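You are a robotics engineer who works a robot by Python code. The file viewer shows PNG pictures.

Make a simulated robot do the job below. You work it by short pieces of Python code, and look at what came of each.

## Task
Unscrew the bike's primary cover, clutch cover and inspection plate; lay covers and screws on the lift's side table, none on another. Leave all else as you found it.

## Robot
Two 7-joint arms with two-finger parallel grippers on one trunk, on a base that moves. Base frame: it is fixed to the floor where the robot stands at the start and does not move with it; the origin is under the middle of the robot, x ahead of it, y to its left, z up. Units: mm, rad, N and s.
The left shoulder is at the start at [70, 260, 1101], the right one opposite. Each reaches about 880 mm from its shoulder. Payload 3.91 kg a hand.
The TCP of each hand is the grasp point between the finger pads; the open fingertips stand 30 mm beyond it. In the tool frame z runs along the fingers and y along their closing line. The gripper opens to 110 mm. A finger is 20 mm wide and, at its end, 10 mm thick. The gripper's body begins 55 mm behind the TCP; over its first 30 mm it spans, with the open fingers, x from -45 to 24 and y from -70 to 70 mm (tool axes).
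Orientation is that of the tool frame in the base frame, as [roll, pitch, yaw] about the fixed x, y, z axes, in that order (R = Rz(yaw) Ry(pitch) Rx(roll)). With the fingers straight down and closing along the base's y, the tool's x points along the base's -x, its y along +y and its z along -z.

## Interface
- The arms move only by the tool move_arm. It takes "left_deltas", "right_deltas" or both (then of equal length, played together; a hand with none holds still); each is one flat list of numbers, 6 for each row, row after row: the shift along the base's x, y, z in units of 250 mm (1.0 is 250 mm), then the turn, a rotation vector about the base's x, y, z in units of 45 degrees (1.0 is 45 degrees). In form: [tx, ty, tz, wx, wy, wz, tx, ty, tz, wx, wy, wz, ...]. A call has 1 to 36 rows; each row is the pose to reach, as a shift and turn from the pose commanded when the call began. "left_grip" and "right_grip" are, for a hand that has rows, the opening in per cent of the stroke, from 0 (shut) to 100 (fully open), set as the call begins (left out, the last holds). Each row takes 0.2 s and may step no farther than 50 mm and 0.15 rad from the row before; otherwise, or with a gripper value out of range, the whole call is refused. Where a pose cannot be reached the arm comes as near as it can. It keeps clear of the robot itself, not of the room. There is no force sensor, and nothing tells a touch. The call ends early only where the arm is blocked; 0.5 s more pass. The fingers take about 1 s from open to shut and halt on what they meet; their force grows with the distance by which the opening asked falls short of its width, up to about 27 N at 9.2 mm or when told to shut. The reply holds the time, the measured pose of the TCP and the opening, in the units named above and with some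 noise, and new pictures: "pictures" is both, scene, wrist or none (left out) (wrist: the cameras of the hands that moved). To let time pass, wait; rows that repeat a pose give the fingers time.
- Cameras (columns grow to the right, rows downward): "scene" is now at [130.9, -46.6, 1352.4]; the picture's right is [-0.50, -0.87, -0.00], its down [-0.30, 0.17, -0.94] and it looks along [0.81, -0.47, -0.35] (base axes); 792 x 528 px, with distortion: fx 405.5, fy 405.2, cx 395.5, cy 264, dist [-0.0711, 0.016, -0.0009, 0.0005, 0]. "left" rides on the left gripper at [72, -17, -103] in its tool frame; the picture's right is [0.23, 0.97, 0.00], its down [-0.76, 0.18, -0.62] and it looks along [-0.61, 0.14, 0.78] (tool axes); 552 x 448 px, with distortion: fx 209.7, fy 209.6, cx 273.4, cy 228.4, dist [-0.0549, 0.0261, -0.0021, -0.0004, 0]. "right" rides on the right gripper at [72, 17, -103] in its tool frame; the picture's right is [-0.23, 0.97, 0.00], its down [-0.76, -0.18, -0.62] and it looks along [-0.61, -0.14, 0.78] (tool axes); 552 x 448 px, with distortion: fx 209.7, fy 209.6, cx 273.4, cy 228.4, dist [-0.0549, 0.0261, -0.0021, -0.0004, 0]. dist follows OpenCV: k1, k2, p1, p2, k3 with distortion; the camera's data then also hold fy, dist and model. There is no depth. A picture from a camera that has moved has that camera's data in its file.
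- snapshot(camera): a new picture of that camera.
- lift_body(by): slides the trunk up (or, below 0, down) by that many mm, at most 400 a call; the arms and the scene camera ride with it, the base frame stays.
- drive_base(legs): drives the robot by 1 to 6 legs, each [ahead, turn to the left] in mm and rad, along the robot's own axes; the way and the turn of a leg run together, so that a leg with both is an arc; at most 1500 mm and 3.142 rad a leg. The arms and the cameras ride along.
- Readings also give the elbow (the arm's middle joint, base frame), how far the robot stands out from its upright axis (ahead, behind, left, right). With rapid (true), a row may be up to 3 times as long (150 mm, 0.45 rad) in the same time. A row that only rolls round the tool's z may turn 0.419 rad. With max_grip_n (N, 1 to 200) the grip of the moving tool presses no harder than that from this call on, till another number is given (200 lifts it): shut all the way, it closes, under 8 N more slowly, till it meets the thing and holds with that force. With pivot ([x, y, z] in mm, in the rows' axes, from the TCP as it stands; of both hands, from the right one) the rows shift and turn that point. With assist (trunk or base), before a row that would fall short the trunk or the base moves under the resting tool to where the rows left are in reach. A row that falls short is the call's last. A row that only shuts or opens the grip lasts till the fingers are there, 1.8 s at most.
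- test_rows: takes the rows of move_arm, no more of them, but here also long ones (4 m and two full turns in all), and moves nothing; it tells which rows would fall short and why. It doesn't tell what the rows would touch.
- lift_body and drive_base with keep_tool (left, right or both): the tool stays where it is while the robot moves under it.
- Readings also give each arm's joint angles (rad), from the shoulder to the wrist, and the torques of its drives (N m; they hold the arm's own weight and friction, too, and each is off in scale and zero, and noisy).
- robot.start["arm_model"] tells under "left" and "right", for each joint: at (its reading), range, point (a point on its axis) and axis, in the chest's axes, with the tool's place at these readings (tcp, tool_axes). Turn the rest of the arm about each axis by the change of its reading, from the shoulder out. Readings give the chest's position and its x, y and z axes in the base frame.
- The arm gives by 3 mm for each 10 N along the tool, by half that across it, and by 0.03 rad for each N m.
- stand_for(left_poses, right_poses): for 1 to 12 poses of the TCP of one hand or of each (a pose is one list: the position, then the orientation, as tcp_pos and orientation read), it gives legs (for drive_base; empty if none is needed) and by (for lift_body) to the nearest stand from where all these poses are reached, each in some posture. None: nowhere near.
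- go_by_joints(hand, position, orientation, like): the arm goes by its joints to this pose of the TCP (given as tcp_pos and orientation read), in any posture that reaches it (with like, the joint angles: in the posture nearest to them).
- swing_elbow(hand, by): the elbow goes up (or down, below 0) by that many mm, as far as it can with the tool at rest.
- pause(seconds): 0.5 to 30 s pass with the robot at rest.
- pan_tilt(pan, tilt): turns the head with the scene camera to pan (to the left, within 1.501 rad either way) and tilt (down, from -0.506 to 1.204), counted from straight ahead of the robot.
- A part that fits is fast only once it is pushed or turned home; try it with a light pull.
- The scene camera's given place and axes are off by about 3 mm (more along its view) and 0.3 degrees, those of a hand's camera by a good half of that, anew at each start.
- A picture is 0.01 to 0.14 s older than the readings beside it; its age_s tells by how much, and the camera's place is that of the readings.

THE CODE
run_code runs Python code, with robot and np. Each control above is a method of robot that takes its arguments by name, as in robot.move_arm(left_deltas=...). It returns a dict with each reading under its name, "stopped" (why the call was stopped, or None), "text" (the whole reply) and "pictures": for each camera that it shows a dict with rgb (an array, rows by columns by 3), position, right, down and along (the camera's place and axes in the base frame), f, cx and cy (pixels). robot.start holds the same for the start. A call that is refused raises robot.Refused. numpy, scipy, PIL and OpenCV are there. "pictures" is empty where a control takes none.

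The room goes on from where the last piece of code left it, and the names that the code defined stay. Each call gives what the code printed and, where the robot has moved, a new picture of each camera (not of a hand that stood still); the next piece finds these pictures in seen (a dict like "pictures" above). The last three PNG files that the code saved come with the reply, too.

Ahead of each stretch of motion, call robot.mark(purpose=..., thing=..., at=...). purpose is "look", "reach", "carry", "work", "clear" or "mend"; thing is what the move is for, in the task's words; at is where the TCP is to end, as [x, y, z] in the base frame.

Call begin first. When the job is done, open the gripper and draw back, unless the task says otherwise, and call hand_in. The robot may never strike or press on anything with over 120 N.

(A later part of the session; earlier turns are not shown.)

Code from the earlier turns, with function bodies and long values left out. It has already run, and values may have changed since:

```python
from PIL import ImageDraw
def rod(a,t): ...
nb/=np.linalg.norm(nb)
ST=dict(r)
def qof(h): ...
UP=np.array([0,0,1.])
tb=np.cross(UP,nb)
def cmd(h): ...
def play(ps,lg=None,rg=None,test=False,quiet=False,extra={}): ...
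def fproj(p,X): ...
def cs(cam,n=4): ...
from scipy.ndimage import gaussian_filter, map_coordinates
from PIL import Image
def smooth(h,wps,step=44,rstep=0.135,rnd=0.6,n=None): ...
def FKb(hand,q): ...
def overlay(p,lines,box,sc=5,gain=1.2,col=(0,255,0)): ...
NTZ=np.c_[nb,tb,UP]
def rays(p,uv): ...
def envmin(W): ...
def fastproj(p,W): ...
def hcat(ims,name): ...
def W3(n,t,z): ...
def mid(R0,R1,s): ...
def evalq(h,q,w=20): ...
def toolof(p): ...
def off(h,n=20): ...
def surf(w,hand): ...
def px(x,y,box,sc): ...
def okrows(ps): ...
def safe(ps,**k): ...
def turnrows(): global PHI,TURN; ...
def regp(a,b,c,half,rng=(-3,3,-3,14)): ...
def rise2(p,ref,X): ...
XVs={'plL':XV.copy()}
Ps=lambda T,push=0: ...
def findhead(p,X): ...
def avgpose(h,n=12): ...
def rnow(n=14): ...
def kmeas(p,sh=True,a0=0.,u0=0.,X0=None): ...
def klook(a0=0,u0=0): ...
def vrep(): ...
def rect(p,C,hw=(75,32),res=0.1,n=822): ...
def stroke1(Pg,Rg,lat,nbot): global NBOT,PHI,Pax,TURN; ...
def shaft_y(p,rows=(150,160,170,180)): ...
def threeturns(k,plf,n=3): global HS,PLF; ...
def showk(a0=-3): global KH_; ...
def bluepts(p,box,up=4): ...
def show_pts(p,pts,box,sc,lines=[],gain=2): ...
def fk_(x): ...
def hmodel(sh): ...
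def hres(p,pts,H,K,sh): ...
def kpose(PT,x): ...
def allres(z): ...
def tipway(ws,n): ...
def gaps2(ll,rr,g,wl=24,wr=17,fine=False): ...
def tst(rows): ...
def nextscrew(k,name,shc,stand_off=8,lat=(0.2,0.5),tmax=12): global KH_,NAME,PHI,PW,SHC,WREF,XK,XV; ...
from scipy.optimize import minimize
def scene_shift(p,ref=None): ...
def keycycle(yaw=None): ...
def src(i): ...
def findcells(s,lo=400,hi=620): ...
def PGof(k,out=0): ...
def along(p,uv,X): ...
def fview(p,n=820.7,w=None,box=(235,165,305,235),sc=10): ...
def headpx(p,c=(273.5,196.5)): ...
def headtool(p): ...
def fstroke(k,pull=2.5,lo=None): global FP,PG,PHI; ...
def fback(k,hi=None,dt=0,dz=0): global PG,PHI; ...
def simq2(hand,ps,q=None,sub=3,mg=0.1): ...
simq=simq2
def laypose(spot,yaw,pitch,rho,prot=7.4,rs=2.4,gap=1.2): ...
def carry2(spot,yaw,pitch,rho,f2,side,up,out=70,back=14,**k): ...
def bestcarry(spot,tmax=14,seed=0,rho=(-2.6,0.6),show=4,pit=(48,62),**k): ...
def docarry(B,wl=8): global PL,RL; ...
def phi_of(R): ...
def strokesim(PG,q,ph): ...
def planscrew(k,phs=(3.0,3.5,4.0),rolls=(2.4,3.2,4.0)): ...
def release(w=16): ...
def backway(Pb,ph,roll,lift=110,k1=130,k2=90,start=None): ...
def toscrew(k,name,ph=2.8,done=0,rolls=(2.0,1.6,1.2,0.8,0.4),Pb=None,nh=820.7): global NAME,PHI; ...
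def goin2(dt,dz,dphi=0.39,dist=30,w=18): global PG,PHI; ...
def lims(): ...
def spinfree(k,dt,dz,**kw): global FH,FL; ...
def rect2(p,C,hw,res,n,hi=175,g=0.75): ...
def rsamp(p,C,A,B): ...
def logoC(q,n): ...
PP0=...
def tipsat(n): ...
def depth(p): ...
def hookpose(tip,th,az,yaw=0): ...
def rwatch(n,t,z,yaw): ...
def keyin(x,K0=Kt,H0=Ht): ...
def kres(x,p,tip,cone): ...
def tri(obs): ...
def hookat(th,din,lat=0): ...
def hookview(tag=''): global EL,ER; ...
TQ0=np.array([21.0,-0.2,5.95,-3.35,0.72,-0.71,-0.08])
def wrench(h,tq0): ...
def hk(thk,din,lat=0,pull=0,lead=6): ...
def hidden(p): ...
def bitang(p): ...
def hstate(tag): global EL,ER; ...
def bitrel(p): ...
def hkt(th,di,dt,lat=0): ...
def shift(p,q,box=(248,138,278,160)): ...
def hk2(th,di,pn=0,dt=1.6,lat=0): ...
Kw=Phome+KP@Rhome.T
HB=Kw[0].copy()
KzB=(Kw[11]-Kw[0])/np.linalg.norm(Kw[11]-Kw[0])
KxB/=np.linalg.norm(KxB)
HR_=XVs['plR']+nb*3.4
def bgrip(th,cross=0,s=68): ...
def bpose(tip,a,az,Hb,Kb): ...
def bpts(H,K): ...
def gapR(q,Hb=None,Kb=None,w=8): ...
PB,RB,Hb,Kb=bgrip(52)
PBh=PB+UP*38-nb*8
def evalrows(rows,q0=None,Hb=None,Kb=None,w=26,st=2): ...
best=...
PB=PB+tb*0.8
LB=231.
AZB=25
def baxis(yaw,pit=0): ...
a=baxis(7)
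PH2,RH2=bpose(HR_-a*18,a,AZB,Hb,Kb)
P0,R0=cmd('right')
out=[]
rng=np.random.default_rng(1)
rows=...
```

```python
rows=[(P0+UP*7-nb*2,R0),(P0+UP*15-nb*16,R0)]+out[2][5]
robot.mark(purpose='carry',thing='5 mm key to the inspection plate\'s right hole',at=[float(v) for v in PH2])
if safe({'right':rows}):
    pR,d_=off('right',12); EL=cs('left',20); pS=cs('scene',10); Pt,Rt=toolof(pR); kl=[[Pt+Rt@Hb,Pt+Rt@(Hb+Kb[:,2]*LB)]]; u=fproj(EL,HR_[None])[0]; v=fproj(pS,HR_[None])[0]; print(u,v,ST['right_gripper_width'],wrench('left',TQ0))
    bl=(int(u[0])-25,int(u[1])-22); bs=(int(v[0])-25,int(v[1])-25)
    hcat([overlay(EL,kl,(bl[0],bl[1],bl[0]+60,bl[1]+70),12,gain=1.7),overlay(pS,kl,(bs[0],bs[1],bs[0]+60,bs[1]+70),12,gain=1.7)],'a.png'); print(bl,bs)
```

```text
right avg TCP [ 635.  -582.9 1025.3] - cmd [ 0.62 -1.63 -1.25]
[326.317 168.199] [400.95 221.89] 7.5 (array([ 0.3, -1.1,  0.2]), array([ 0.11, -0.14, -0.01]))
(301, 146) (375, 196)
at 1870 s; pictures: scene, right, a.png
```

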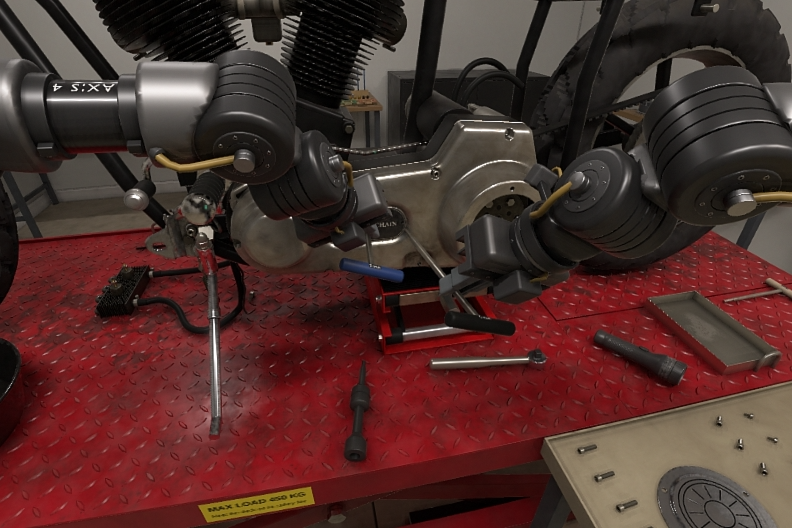

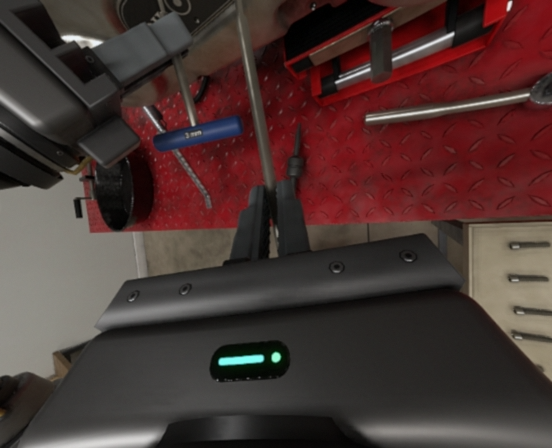

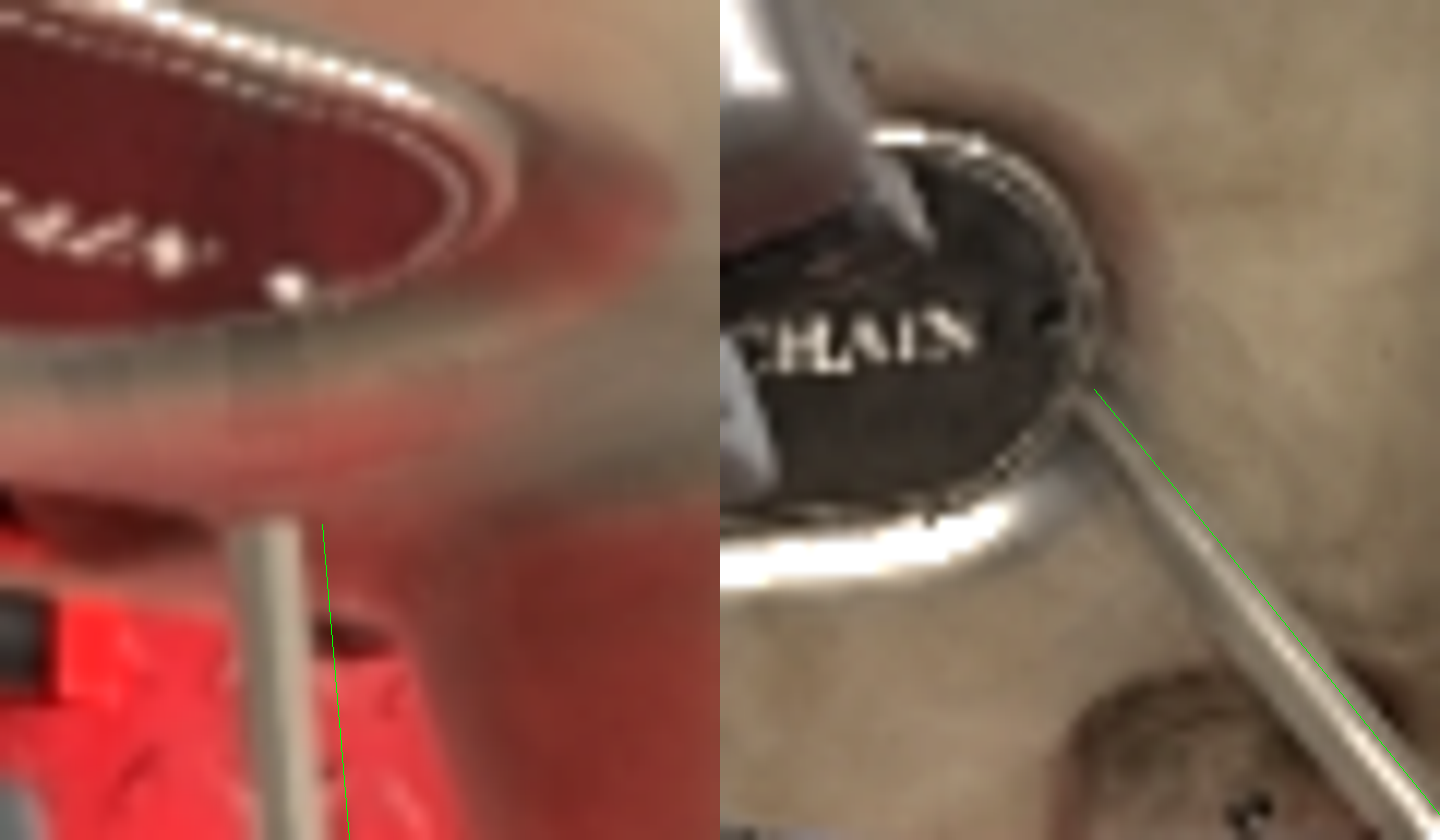

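```python
C0=logoC(PP0,828.1)
def regplate(p,n=825.4,a0=-52,a1=-14):
    """where the plate's middle lies (on the plane n) as this picture sees it, by the word CHAIN"""
    A,B=np.meshgrid(np.arange(a0,a1,0.4),np.arange(-9,9,0.4)); sg=2.2 if p['f']<300 else 3.
    T=rsamp(PP0,C0,A,B).mean(-1); T=gaussian_filter(T,sg)-gaussian_filter(T,12); Cg=C0+nb*(n-828.1)
    def f(d): S=rsamp(p,Cg+tb*d[0]+UP*d[1],A,B).mean(-1); S=gaussian_filter(S,1)-gaussian_filter(S,12); return -float((S*T).sum()/np.sqrt((S*S).sum()*(T*T).sum()))
    g=min(((f((x,y)),x,y) for x in np.arange(-5,5.1,1) for y in np.arange(-6,6.1,2)))
    r=minimize(f,g[1:],method='Nelder-Mead',options=dict(xatol=0.01,initial_simplex=np.array(g[1:])+np.array([[0,0],[.5,0],[0,.5]]))); return Cg+tb*r.x[0]+UP*r.x[1],round(-r.fun,2)
CL,sL=regplate(EL); CS,sS=regplate(pS); print((C0@NTZ).round(1),(CL@NTZ).round(1),sL,(CS@NTZ).round(1),sS,((XVs['plR']-XVs['plL'])@NTZ).round(1))
HOFF=-tb*58.6
Hh=tri([(EL,fproj(EL,(CL+HOFF)[None])[0],3),(pS,fproj(pS,(CS+HOFF)[None])[0],1)]); Tt=tri([(EL,px(266,522,bl,12),3),(pS,px(1073-720,393,bs,12),1)]); print('hole',(Hh@NTZ).round(1),'tip->hole',((Hh-Tt)@NTZ).round(1))
A,B=np.meshgrid(-np.arange(20,72,0.1),-np.arange(-14,14,0.1)); I=Image.new('RGB',(1560,280))
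for k,(p,C) in enumerate(((PP0,C0),(EL,CL),(pS,CS))):
    im=Image.fromarray((np.clip(rsamp(p,C,A,B)/150,0,1)**0.6*255).astype(np.uint8)); ImageDraw.Draw(im).ellipse((386-31,140-31,386+31,140+31),outline=(0,255,0)); I.paste(im,(520*k,0))
I.save('b.png')
D=Hh-Tt
if abs(D@nb-18)<5 and np.linalg.norm(D-nb*(D@nb))<9:
    P,R=cmd('right'); Pn=P+D-a*4.5; robot.mark(purpose='reach',thing='inspection plate\'s right hole, with the 5 mm key',at=[float(v) for v in P+D])
    safe({'right':[(P+(Pn-P)*0.6,R),(Pn,R)]}); EL=cs('left',20); pS=cs('scene',10)
    hcat([overlay(EL,[],(bl[0],bl[1],bl[0]+50,bl[1]+50),16,gain=1.7),overlay(pS,[],(bs[0],bs[1],bs[0]+50,bs[1]+50),16,gain=1.7)],'a.png')
```

```text
[ 828.1 -491.9 1012.3] [ 825.4 -493.7 1009.9] 0.75 [ 825.4 -493.9 1011.2] 0.8 [  -0.  -116.7   -0.6]
hole [ 825.2 -552.  1010.6] tip->hole [17.1 -0.8  2.1]
at 1871 s; pictures: scene, right, b.png, a.png
```

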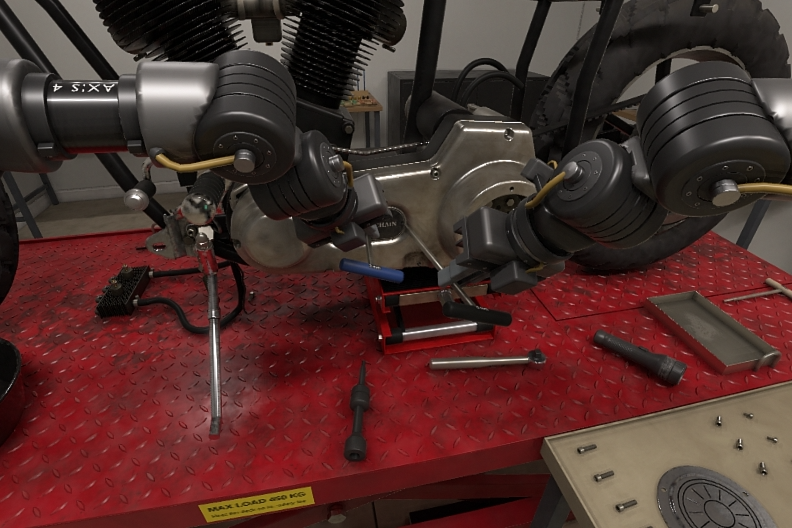

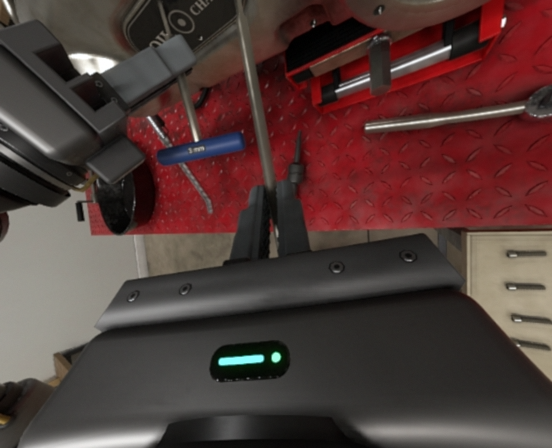

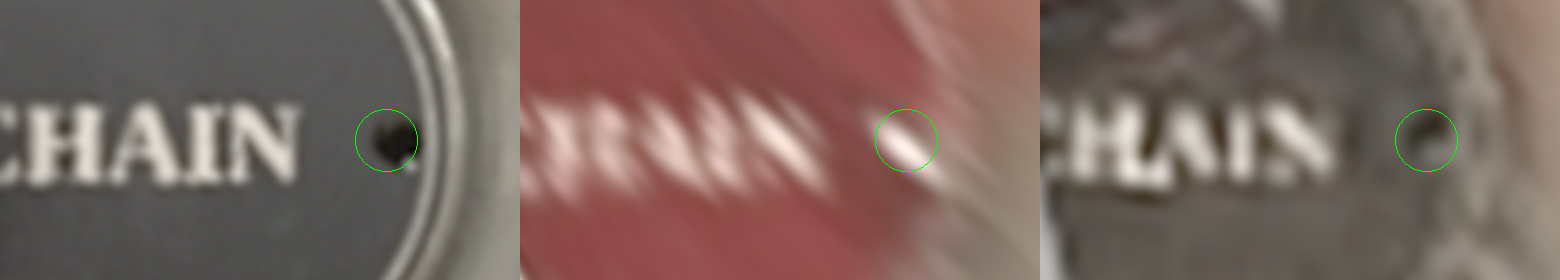

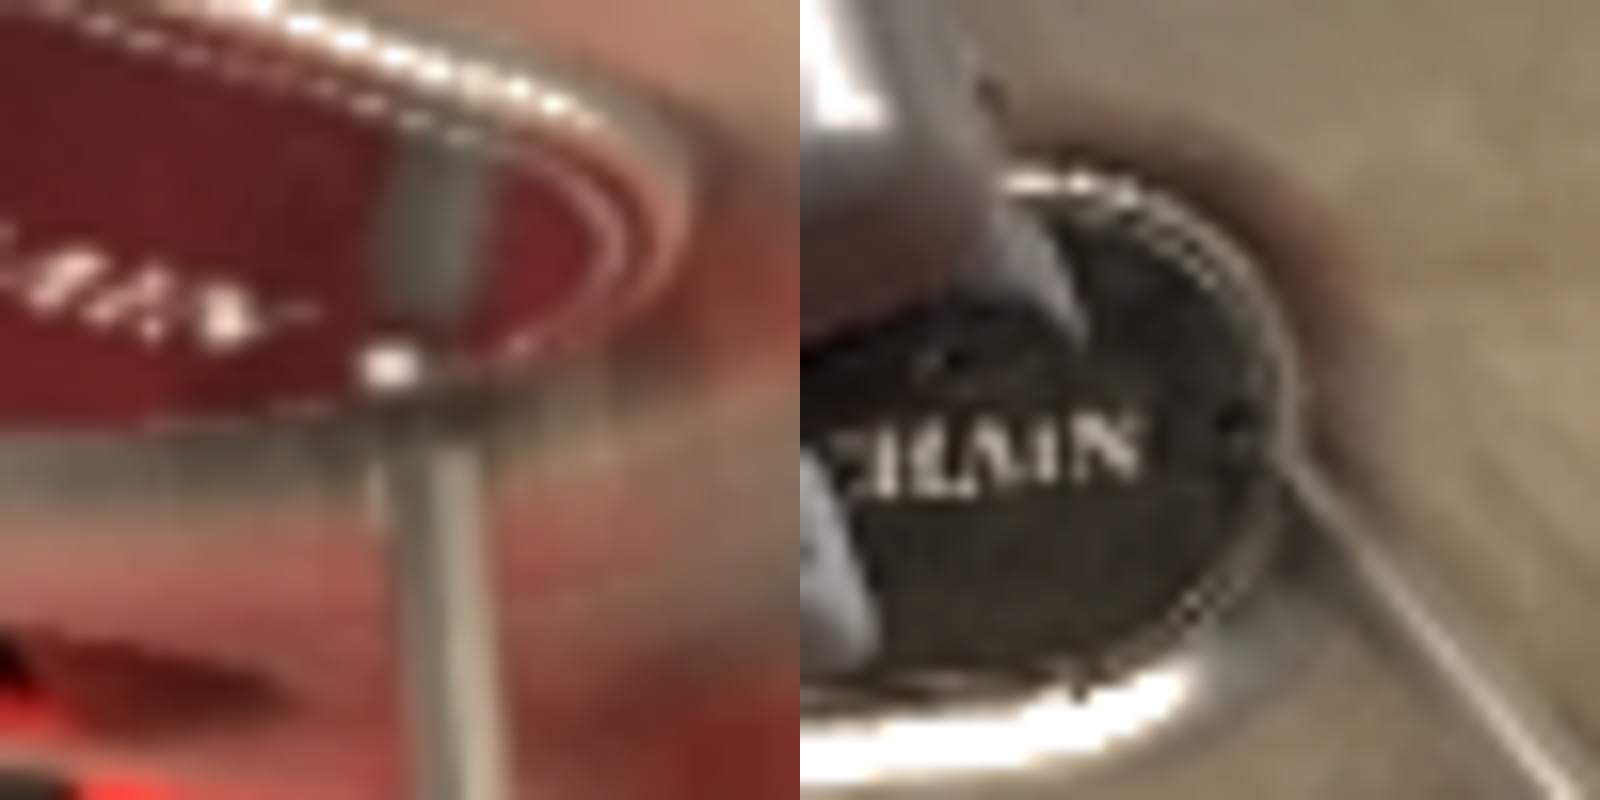

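```python
HOFF=-tb*59.5-UP*0.3
def onplate(p,uv,n=825.4):
    r_=rays(p,np.array([uv],float))[0]; o=np.array(p['position']); return o+r_*(n-o@nb)/(r_@nb)
CL,sL=regplate(EL); foot=onplate(EL,px(430,383,bl,16)); eo=(foot-(CL+HOFF)); print('foot - hole',(eo@NTZ).round(2),sL)
P,R=cmd('right'); HC=P+R@(Hb+Kb[:,2]*LB)+nb*5.2-eo   # the hole in the right arm's command frame
print((HC@NTZ).round(1))
def bk(yaw,dep,dt=0,dz=0,pit=0):
    a=baxis(yaw,pit); return bpose(HC+a*dep+tb*dt+UP*dz,a,AZB,Hb,Kb)
BV=[]
def bview(tag,show=True):
    global EL
    EL=cs('left',14); pr=cs('right',12); Pt,Rt=toolof(pr); Pc,Rc=cmd('right'); g=np.array([0,0,20.]); a=Rc@Kb[:,2]; s=np.cross(UP,a); s/=np.linalg.norm(s); B=np.c_[a,s,np.cross(a,s)]
    tp=Hb+Kb[:,2]*LB; F,M=wrench('right',TQR)
    print(tag,'grip err(along,left,up)',((Pt+Rt@g-Pc-Rc@g)@B).round(2),'rigid tip-HC',((Pt+Rt@tp-HC)@NTZ).round(1),'F',((NTZ@F)@B).round(1),'w',ST['right_gripper_width'])
    BV.append((EL,pr))
    if show:
        I=Image.new('RGB',(1680,840))
        for k,(e,_) in enumerate(BV[-3:]): I.paste(overlay(e,[],(304,152,344,212),14,gain=1.7),(560*k,0))
        I.save('a.png')
TQR=np.array(ST['right_joint torques'])
robot.mark(purpose='work',thing='inspection plate: 5 mm key into its right hole',at=[float(v) for v in bk(3,3)[0]])
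safe({'right':[bk(10,-4,0.6),bk(13,-2.6,1.0),bk(13,-2,1.0)]}); TQR=np.array(ST['right_joint torques']); bview('before',False)
safe({'right':[bk(13,0,1.0),bk(13,2.2,0.8)]}); bview('touch',False)
safe({'right':[bk(13,2.6,-1.0),bk(13,2.8,-3.0)]}); bview('slid')
```

```text
foot - hole [ 0.   -3.74 -1.98] 0.71
[ 825.4 -551.  1016.3]
before grip err(along,left,up) [ 0.1  -1.69 -0.4 ] rigid tip-HC [-1.3 -1.7  0.1] F [0. 0. 0.] w 7.5
touch grip err(along,left,up) [-1.1  -1.9   1.18] rigid tip-HC [ 1.6 -1.2  0.7] F [ 7.7 -0.1 -0.4] w 7.5
slid grip err(along,left,up) [-0.7  -0.14 -0.37] rigid tip-HC [ 1.8 -1.3 -0.9] F [ 6.7 -3.3 -0.1] w 7.5
at 1874 s; pictures: scene, right, a.png
```

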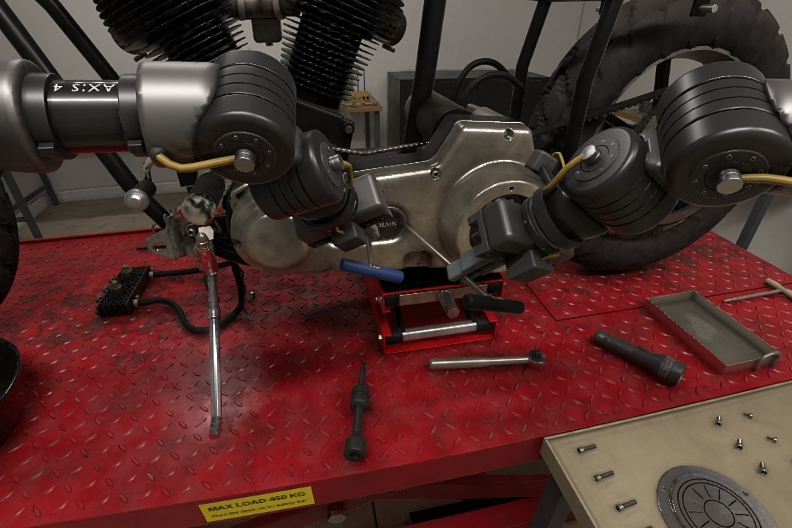

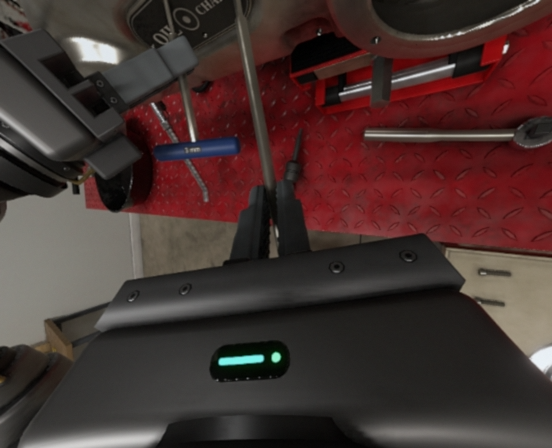

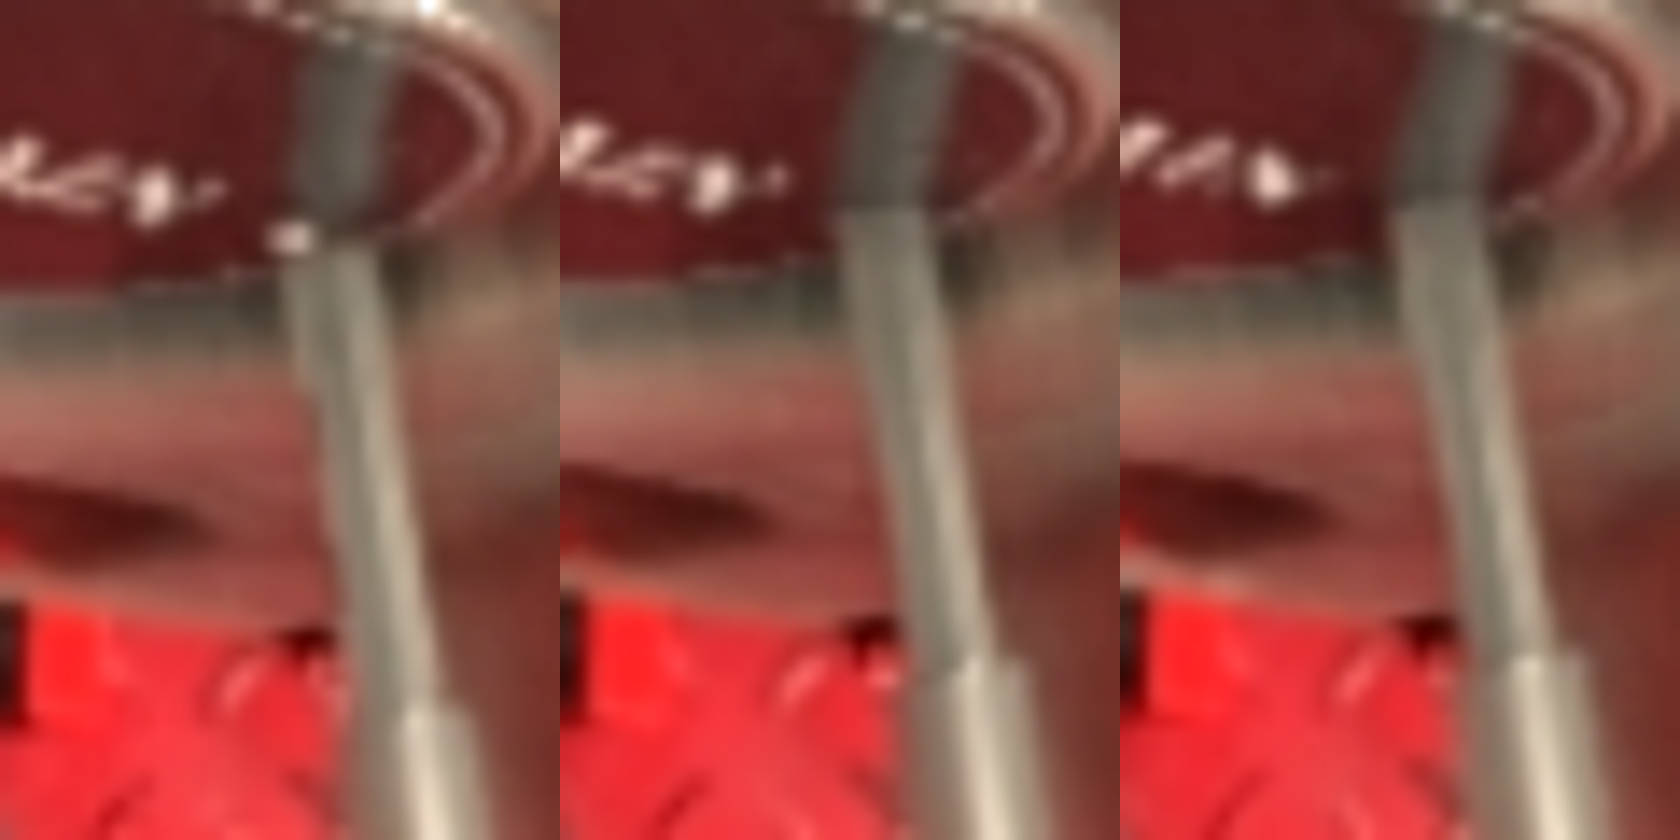

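```python
safe({'right':[bk(10,3.0,-1.5),bk(6,3.1,-0.5),bk(2.5,3.2,0),bk(0,3.3,0.3)]}); bview('straight')
```

```text
straight grip err(along,left,up) [-2.26 -2.16  1.64] rigid tip-HC [ 1.  -1.5  0.7] F [12.7 -3.1 -1.2] w 7.5
at 1875 s; pictures: scene, right, a.png
```

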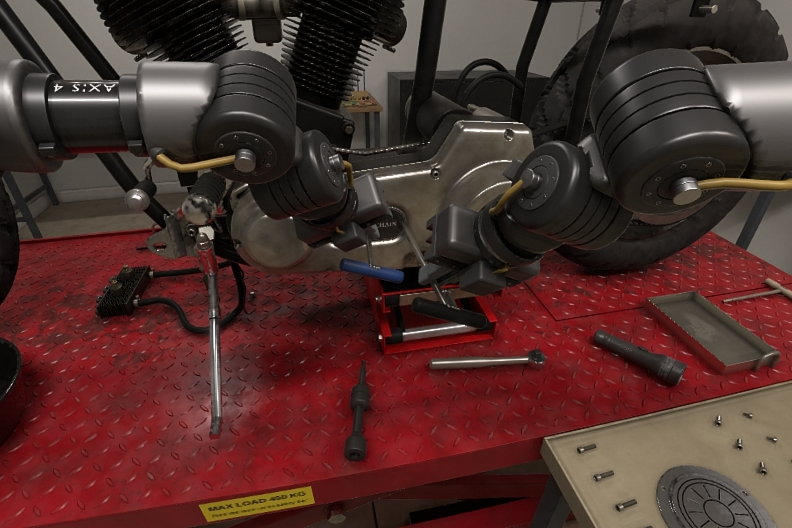

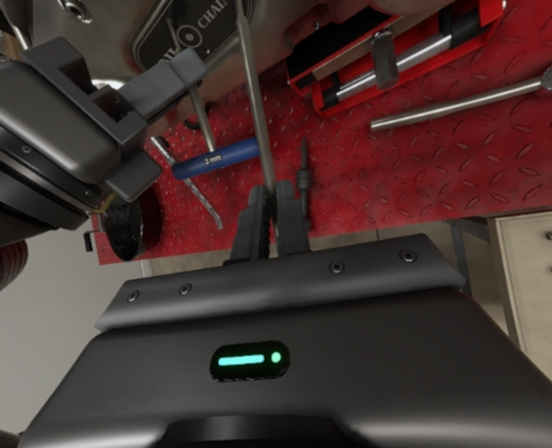

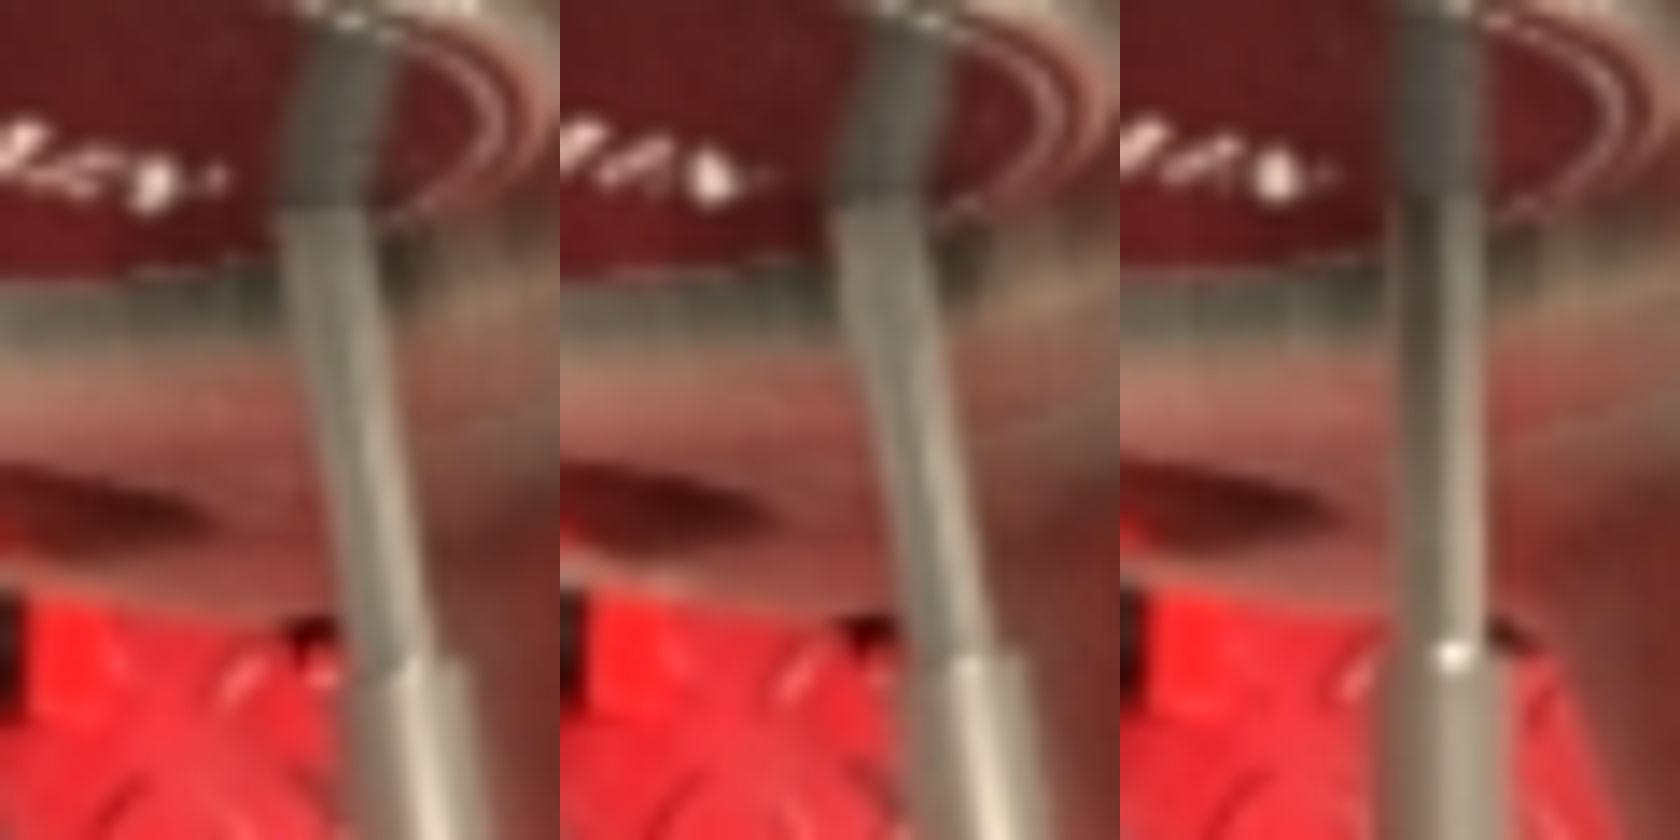

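```python
EL=cs('left',24); pr=cs('right',24)
# holes in the template
def blob(p,C,a,b):
    A,B=np.meshgrid(a+np.arange(-4,4.01,0.1),b+np.arange(-4,4.01,0.1)); S=rsamp(p,C,A,B).mean(-1); bg=np.median(S[(np.hypot(A-a,B-b)>3.3)&(np.hypot(A-a,B-b)<4)]); w=np.clip(bg*0.75-S,0,None)*(np.hypot(A-a,B-b)<3.6)
    return round((w*A).sum()/w.sum(),2),round((w*B).sum()/w.sum(),2),round(2*np.sqrt((w>0).sum()*0.01/np.pi),1)
print('cam of template',((np.array(PP0['position'])-C0)@NTZ).round())
for ab in((59,0),(-59.4,0),(0,18.8),(0,-18.8)): print(ab,blob(PP0,C0,*ab))
CL,sL=regplate(EL); CR,sR=regplate(pr,828.1,-34,12); print(sL,sR,(CL@NTZ).round(1),(CR@NTZ).round(1))
def rodlines(p,Hh,a,r=2.7):
    o=np.array(p['position']); s=np.cross(a,Hh-o); s/=np.linalg.norm(s); u=np.cross(UP,a); u/=np.linalg.norm(u); v=np.cross(a,u); c=np.array([Hh+r*(u*np.cos(x)+v*np.sin(x)) for x in np.linspace(0,2*np.pi,25)])
    return [c,[Hh+s*r,Hh+s*r-a*28],[Hh-s*r,Hh-s*r-a*28],[Hh+s*4-a*30,Hh+s*4-a*60],[Hh-s*4-a*30,Hh-s*4-a*60]]
hcat([overlay(EL,rodlines(EL,CL+HOFF,nb),(308,155,344,215),15,gain=1.7),overlay(pr,rodlines(pr,CR+HOFF,nb),(205,0,275,60),15,gain=2.0)],'a.png')
A,B=np.meshgrid(-np.arange(-68,68,0.08),-np.arange(-25,25,0.08)); Image.fromarray((np.clip(rsamp(PP0,C0,A,B)/120,0,1)**0.6*255).astype(np.uint8)).save('b.png')
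```

```text
cam of template [-160.  -75.  -18.]
(59, 0) (np.float64(58.75), np.float64(0.45), np.float64(4.8))
(-59.4, 0) (np.float64(-59.78), np.float64(-0.23), np.float64(5.1))
(0, 18.8) (np.float64(-0.45), np.float64(19.17), np.float64(4.7))
(0, -18.8) (np.float64(-1.29), np.float64(-18.93), np.float64(4.9))
0.7 0.87 [ 825.4 -492.2 1011.8] [ 828.1 -491.3 1011. ]
at 1875 s; pictures: a.png, b.png
```

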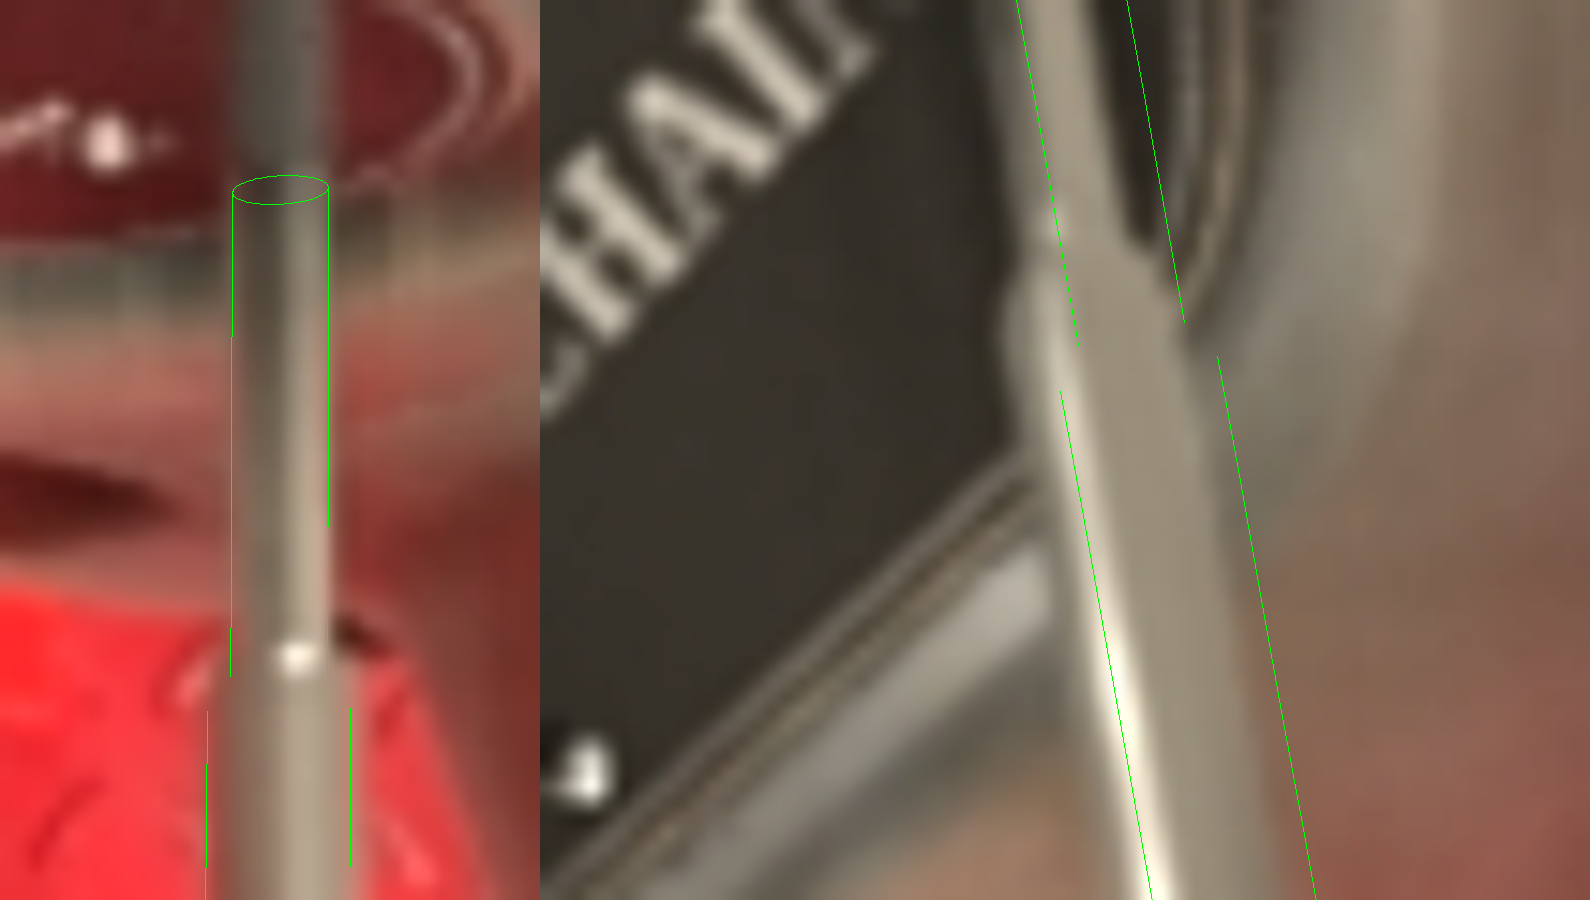

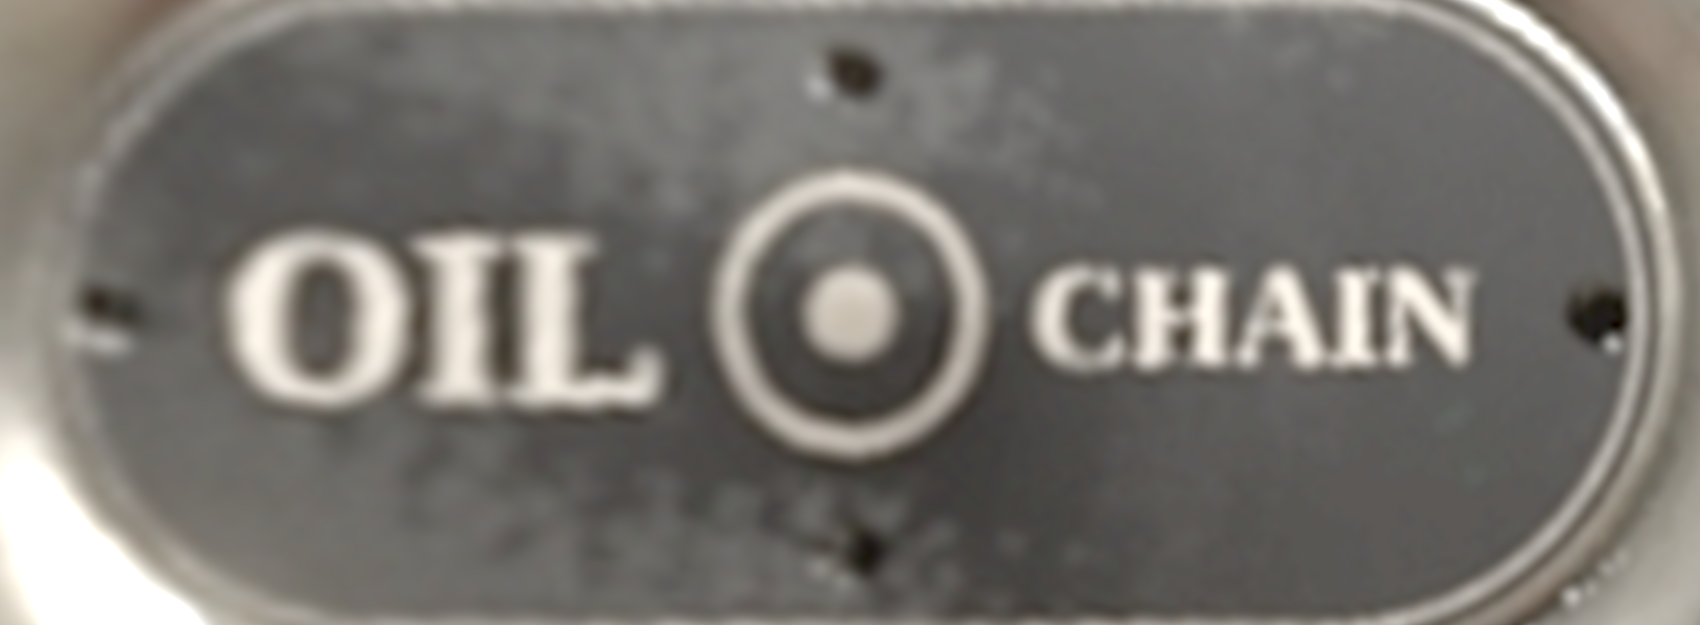

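```python
RLINE=np.array([[205+491/15-0.5,-0.5],[205+654/15-0.5,890/15-0.5]])
def tipoff(EL,pr,a):
    """where the key's axis meets the plate, from the hole: (t, z)"""
    CL,sL=regplate(EL); CR,sR=regplate(pr,828.1,-34,12); Hl=CL+HOFF; Hr_=CR+HOFF
    r_=rays(pr,RLINE); nR=np.cross(r_[0],r_[1]); nR/=np.linalg.norm(nR); dR=(np.array(pr['position'])-Hr_)@nR
    o=np.array(EL['position']); am=a-2*nb*(a@nb); im=np.asarray(EL['rgb'],np.float32); red=(im[...,0]-im[...,1])/(im[...,0]+im[...,1]+8)
    nL=np.cross(am,Hl-o); nL/=np.linalg.norm(nL); os_=np.arange(-6.5,6.5,0.05); L=Hl-am*np.arange(4,10,0.25)[:,None]
    prf=np.array([map_coordinates(red,fastproj(EL,L+nL*x)[:,::-1].T,order=1).mean() for x in os_]); lo=np.percentile(prf,10); w=np.clip((np.percentile(prf,85)-prf)/(np.percentile(prf,85)-lo),0,1); w=np.clip(w-0.25,0,0.5); dL=(w*os_).sum()/w.sum()
    x=np.linalg.solve([[nL@tb,nL@UP],[nR@tb,nR@UP]],[dL,dR]); return x.round(2),(sL,sR,round(dL,2),round(dR,2))
x0,inf=tipoff(EL,pr,nb); print('now',x0,inf)
HC=HC-tb*(x0[0]-0.3)-UP*x0[1]; cor=np.zeros(2)
safe({'right':[bk(0.5,1.0,0.3+x0[0]*0.8,x0[1]*0.9),bk(3,-1.2,1.0+x0[0]*0.5,x0[1]*0.6),bk(8,-1.4,1.0),bk(12,-1.3,1.0)]})
for it in range(3):
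    bview('hover',False); x,inf=tipoff(*BV[-1],baxis(12)); print(x,inf); e=x-[1.0,0]
    if np.abs(e).max()<0.45 or np.abs(e).max()>5: break
    cor-=e*0.9; safe({'right':[bk(12,-1.3,1.0+cor[0],cor[1])]})
EL,pr=BV[-1]; CL,sL=regplate(EL); CR,sR=regplate(pr,828.1,-34,12)
hcat([overlay(EL,rodlines(EL,CL+HOFF,baxis(12)),(308,155,344,215),15,gain=1.7),overlay(pr,rodlines(pr,CR+HOFF,baxis(12)),(205,0,275,60),15,gain=2.0)],'a.png'); print(cor)
```

```text
now [1.5  1.43] (np.float64(0.7), np.float64(0.87), np.float64(-0.01), np.float64(2.03))
hover grip err(along,left,up) [ 0.64 -1.99  1.02] rigid tip-HC [-0.2 -1.4  0.1] F [-0.3 -0.4 -0.5] w 7.5
[ 0.74 -1.1 ] (np.float64(0.7), np.float64(0.88), np.float64(-1.28), np.float64(0.04))
hover grip err(along,left,up) [ 0.59 -2.5   0.8 ] rigid tip-HC [ 0.1 -2.5  1. ] F [ 0.3 -0.3 -0.1] w 7.5
[0.74 0.54] (np.float64(0.72), np.float64(0.91), np.float64(-0.16), np.float64(0.9))
hover grip err(along,left,up) [-1.41 -2.1  -0.33] rigid tip-HC [-2.  -2.  -0.6] F [-1.2 -0.7 -0.7] w 7.5
[ 0.52 -0.31] (np.float64(0.72), np.float64(0.91), np.float64(-0.58), np.float64(0.28))
[0.9   0.783]
at 1878 s; pictures: scene, right, a.png
```

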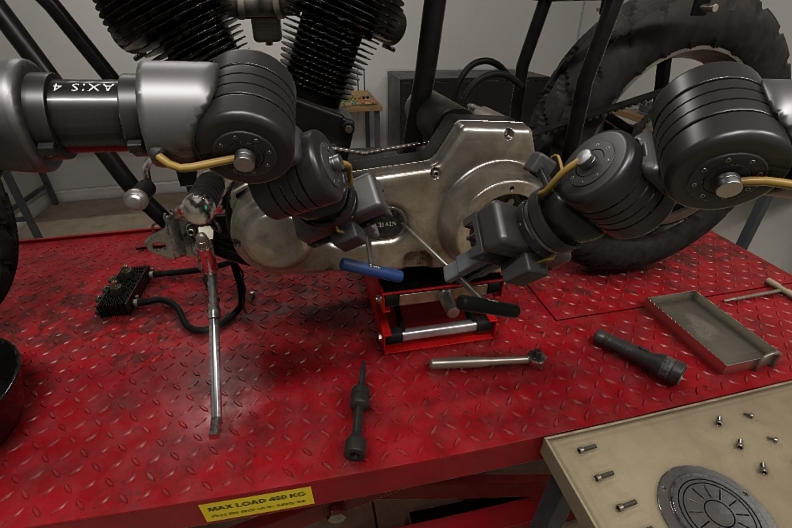

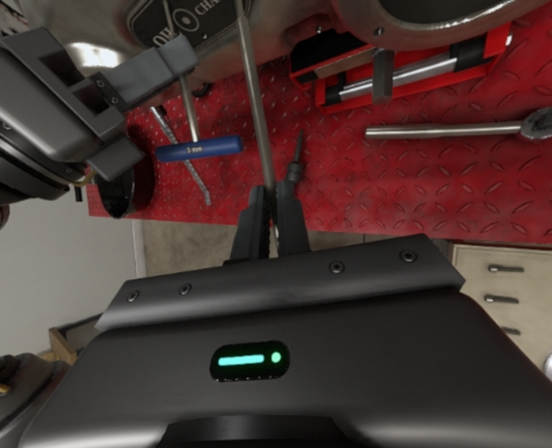

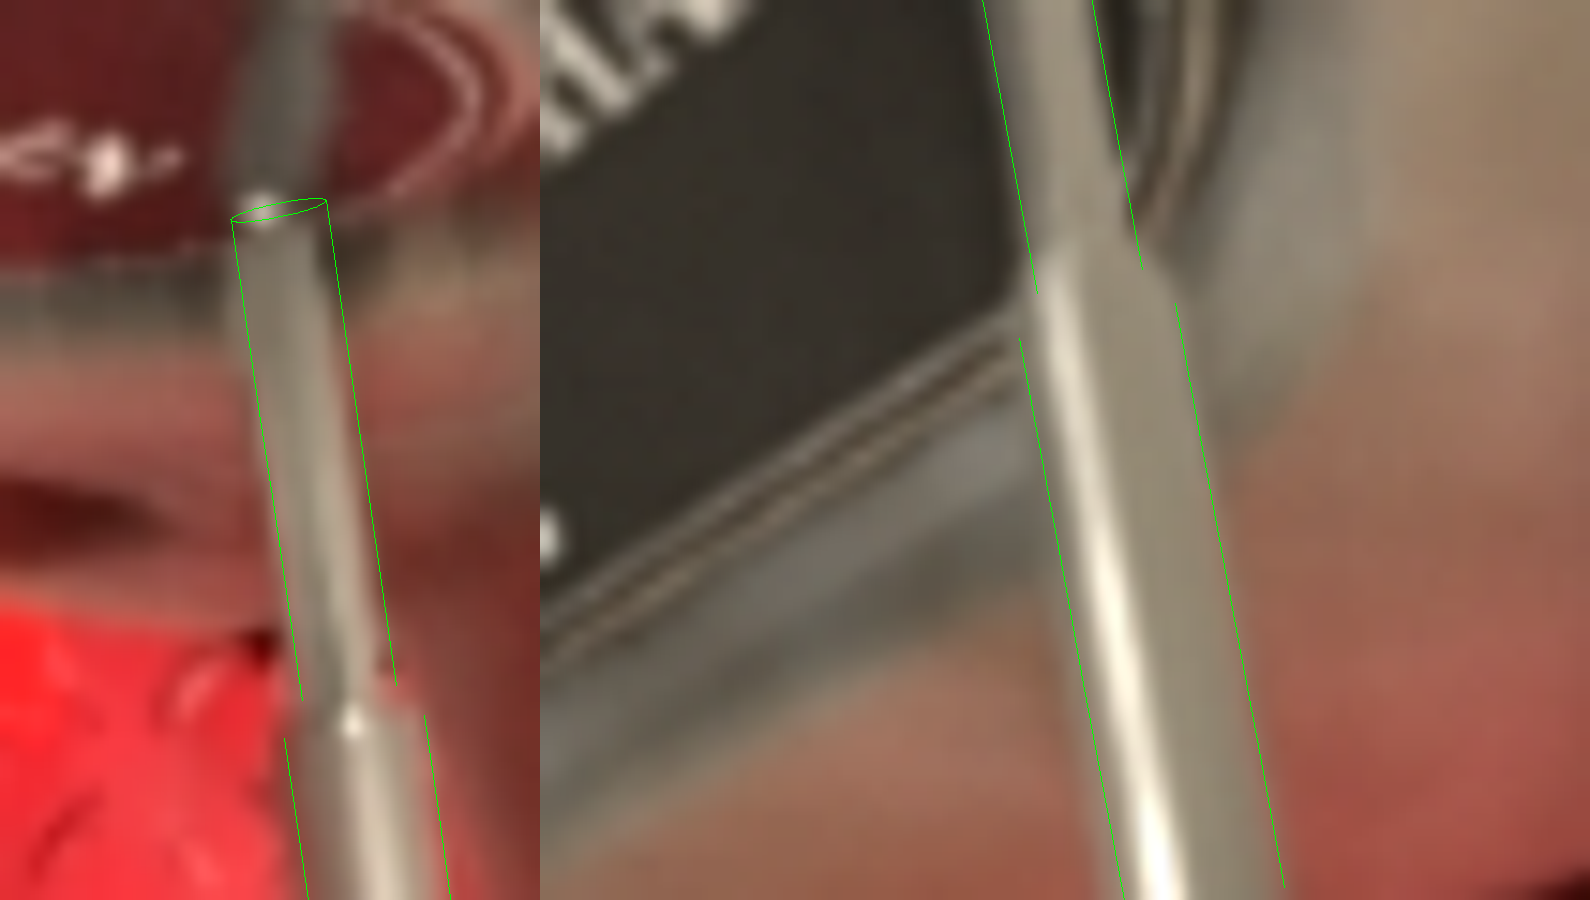

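```python
def shoulder(EL,a):
    CL,_=regplate(EL); Hl=CL+HOFF; o=np.array(EL['position']); im=np.asarray(EL['rgb'],np.float32); red=(im[...,0]-im[...,1])/(im[...,0]+im[...,1]+8)
    nL=np.cross(a,Hl-o); nL/=np.linalg.norm(nL); s=np.arange(16,38,0.1); os_=np.arange(-7,7,0.25)
    M=np.array([map_coordinates(red,fastproj(EL,Hl-a*s[:,None]+nL*x)[:,::-1].T,order=1) for x in os_]); wd=(M<0.22).sum(0)*0.25; wd=gaussian_filter(np.clip((0.34-M)/0.2,0,1).sum(0)*0.25,5)
    g=np.gradient(wd); m=(s>19)&(s<33); return round(float(s[m][g[m].argmax()]),1)
print('shoulder at touch',[shoulder(BV[i][0],baxis(y)) for i,y in((1,13),(2,13),(3,0))],'hover',shoulder(BV[-1][0],baxis(12)))
HC=HC+tb*cor[0]+UP*cor[1]
safe({'right':[bk(12,0.3,1.0),bk(12,2.0,0.9)]}); bview('touch',False); print(tipoff(*BV[-1],baxis(12)),shoulder(EL,baxis(12)))
safe({'right':[bk(12,2.2,-1.0),bk(12,2.3,-3.0)]}); bview('slid',False); print(tipoff(*BV[-1],baxis(12)),shoulder(EL,baxis(12)))
safe({'right':[bk(9,2.6,-3),bk(6,2.8,-2.5),bk(3,3.0,-2.0),bk(1,3.2,-1.2)]}); bview('straight'); print(tipoff(*BV[-1],baxis(1)),shoulder(EL,baxis(1)))
```

```text
shoulder at touch [26.9, 26.6, 26.9] hover 29.3
touch grip err(along,left,up) [-0.4  -1.78  1.29] rigid tip-HC [ 2.  -1.   0.4] F [ 6.2  0.  -0.7] w 7.5
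(array([1.72, 0.07]), (np.float64(0.67), np.float64(0.92), np.float64(-1.19), np.float64(1.47))) 25.5
slid grip err(along,left,up) [ 0.8  -0.75  0.22] rigid tip-HC [ 3.  -2.4  0.2] F [ 1.2 -2.2 -0.4] w 7.5
(array([-0.05,  0.  ]), (np.float64(0.66), np.float64(0.93), np.float64(0.04), np.float64(-0.04))) 25.4
straight grip err(along,left,up) [ 0.79 -0.5   1.11] rigid tip-HC [ 4.  -2.   1.3] F [-0.1 -4.   0.7] w 7.5
(array([-0.06,  0.2 ]), (np.float64(0.67), np.float64(0.89), np.float64(0.19), np.float64(0.05))) 21.8
at 1881 s; pictures: scene, right, a.png
```

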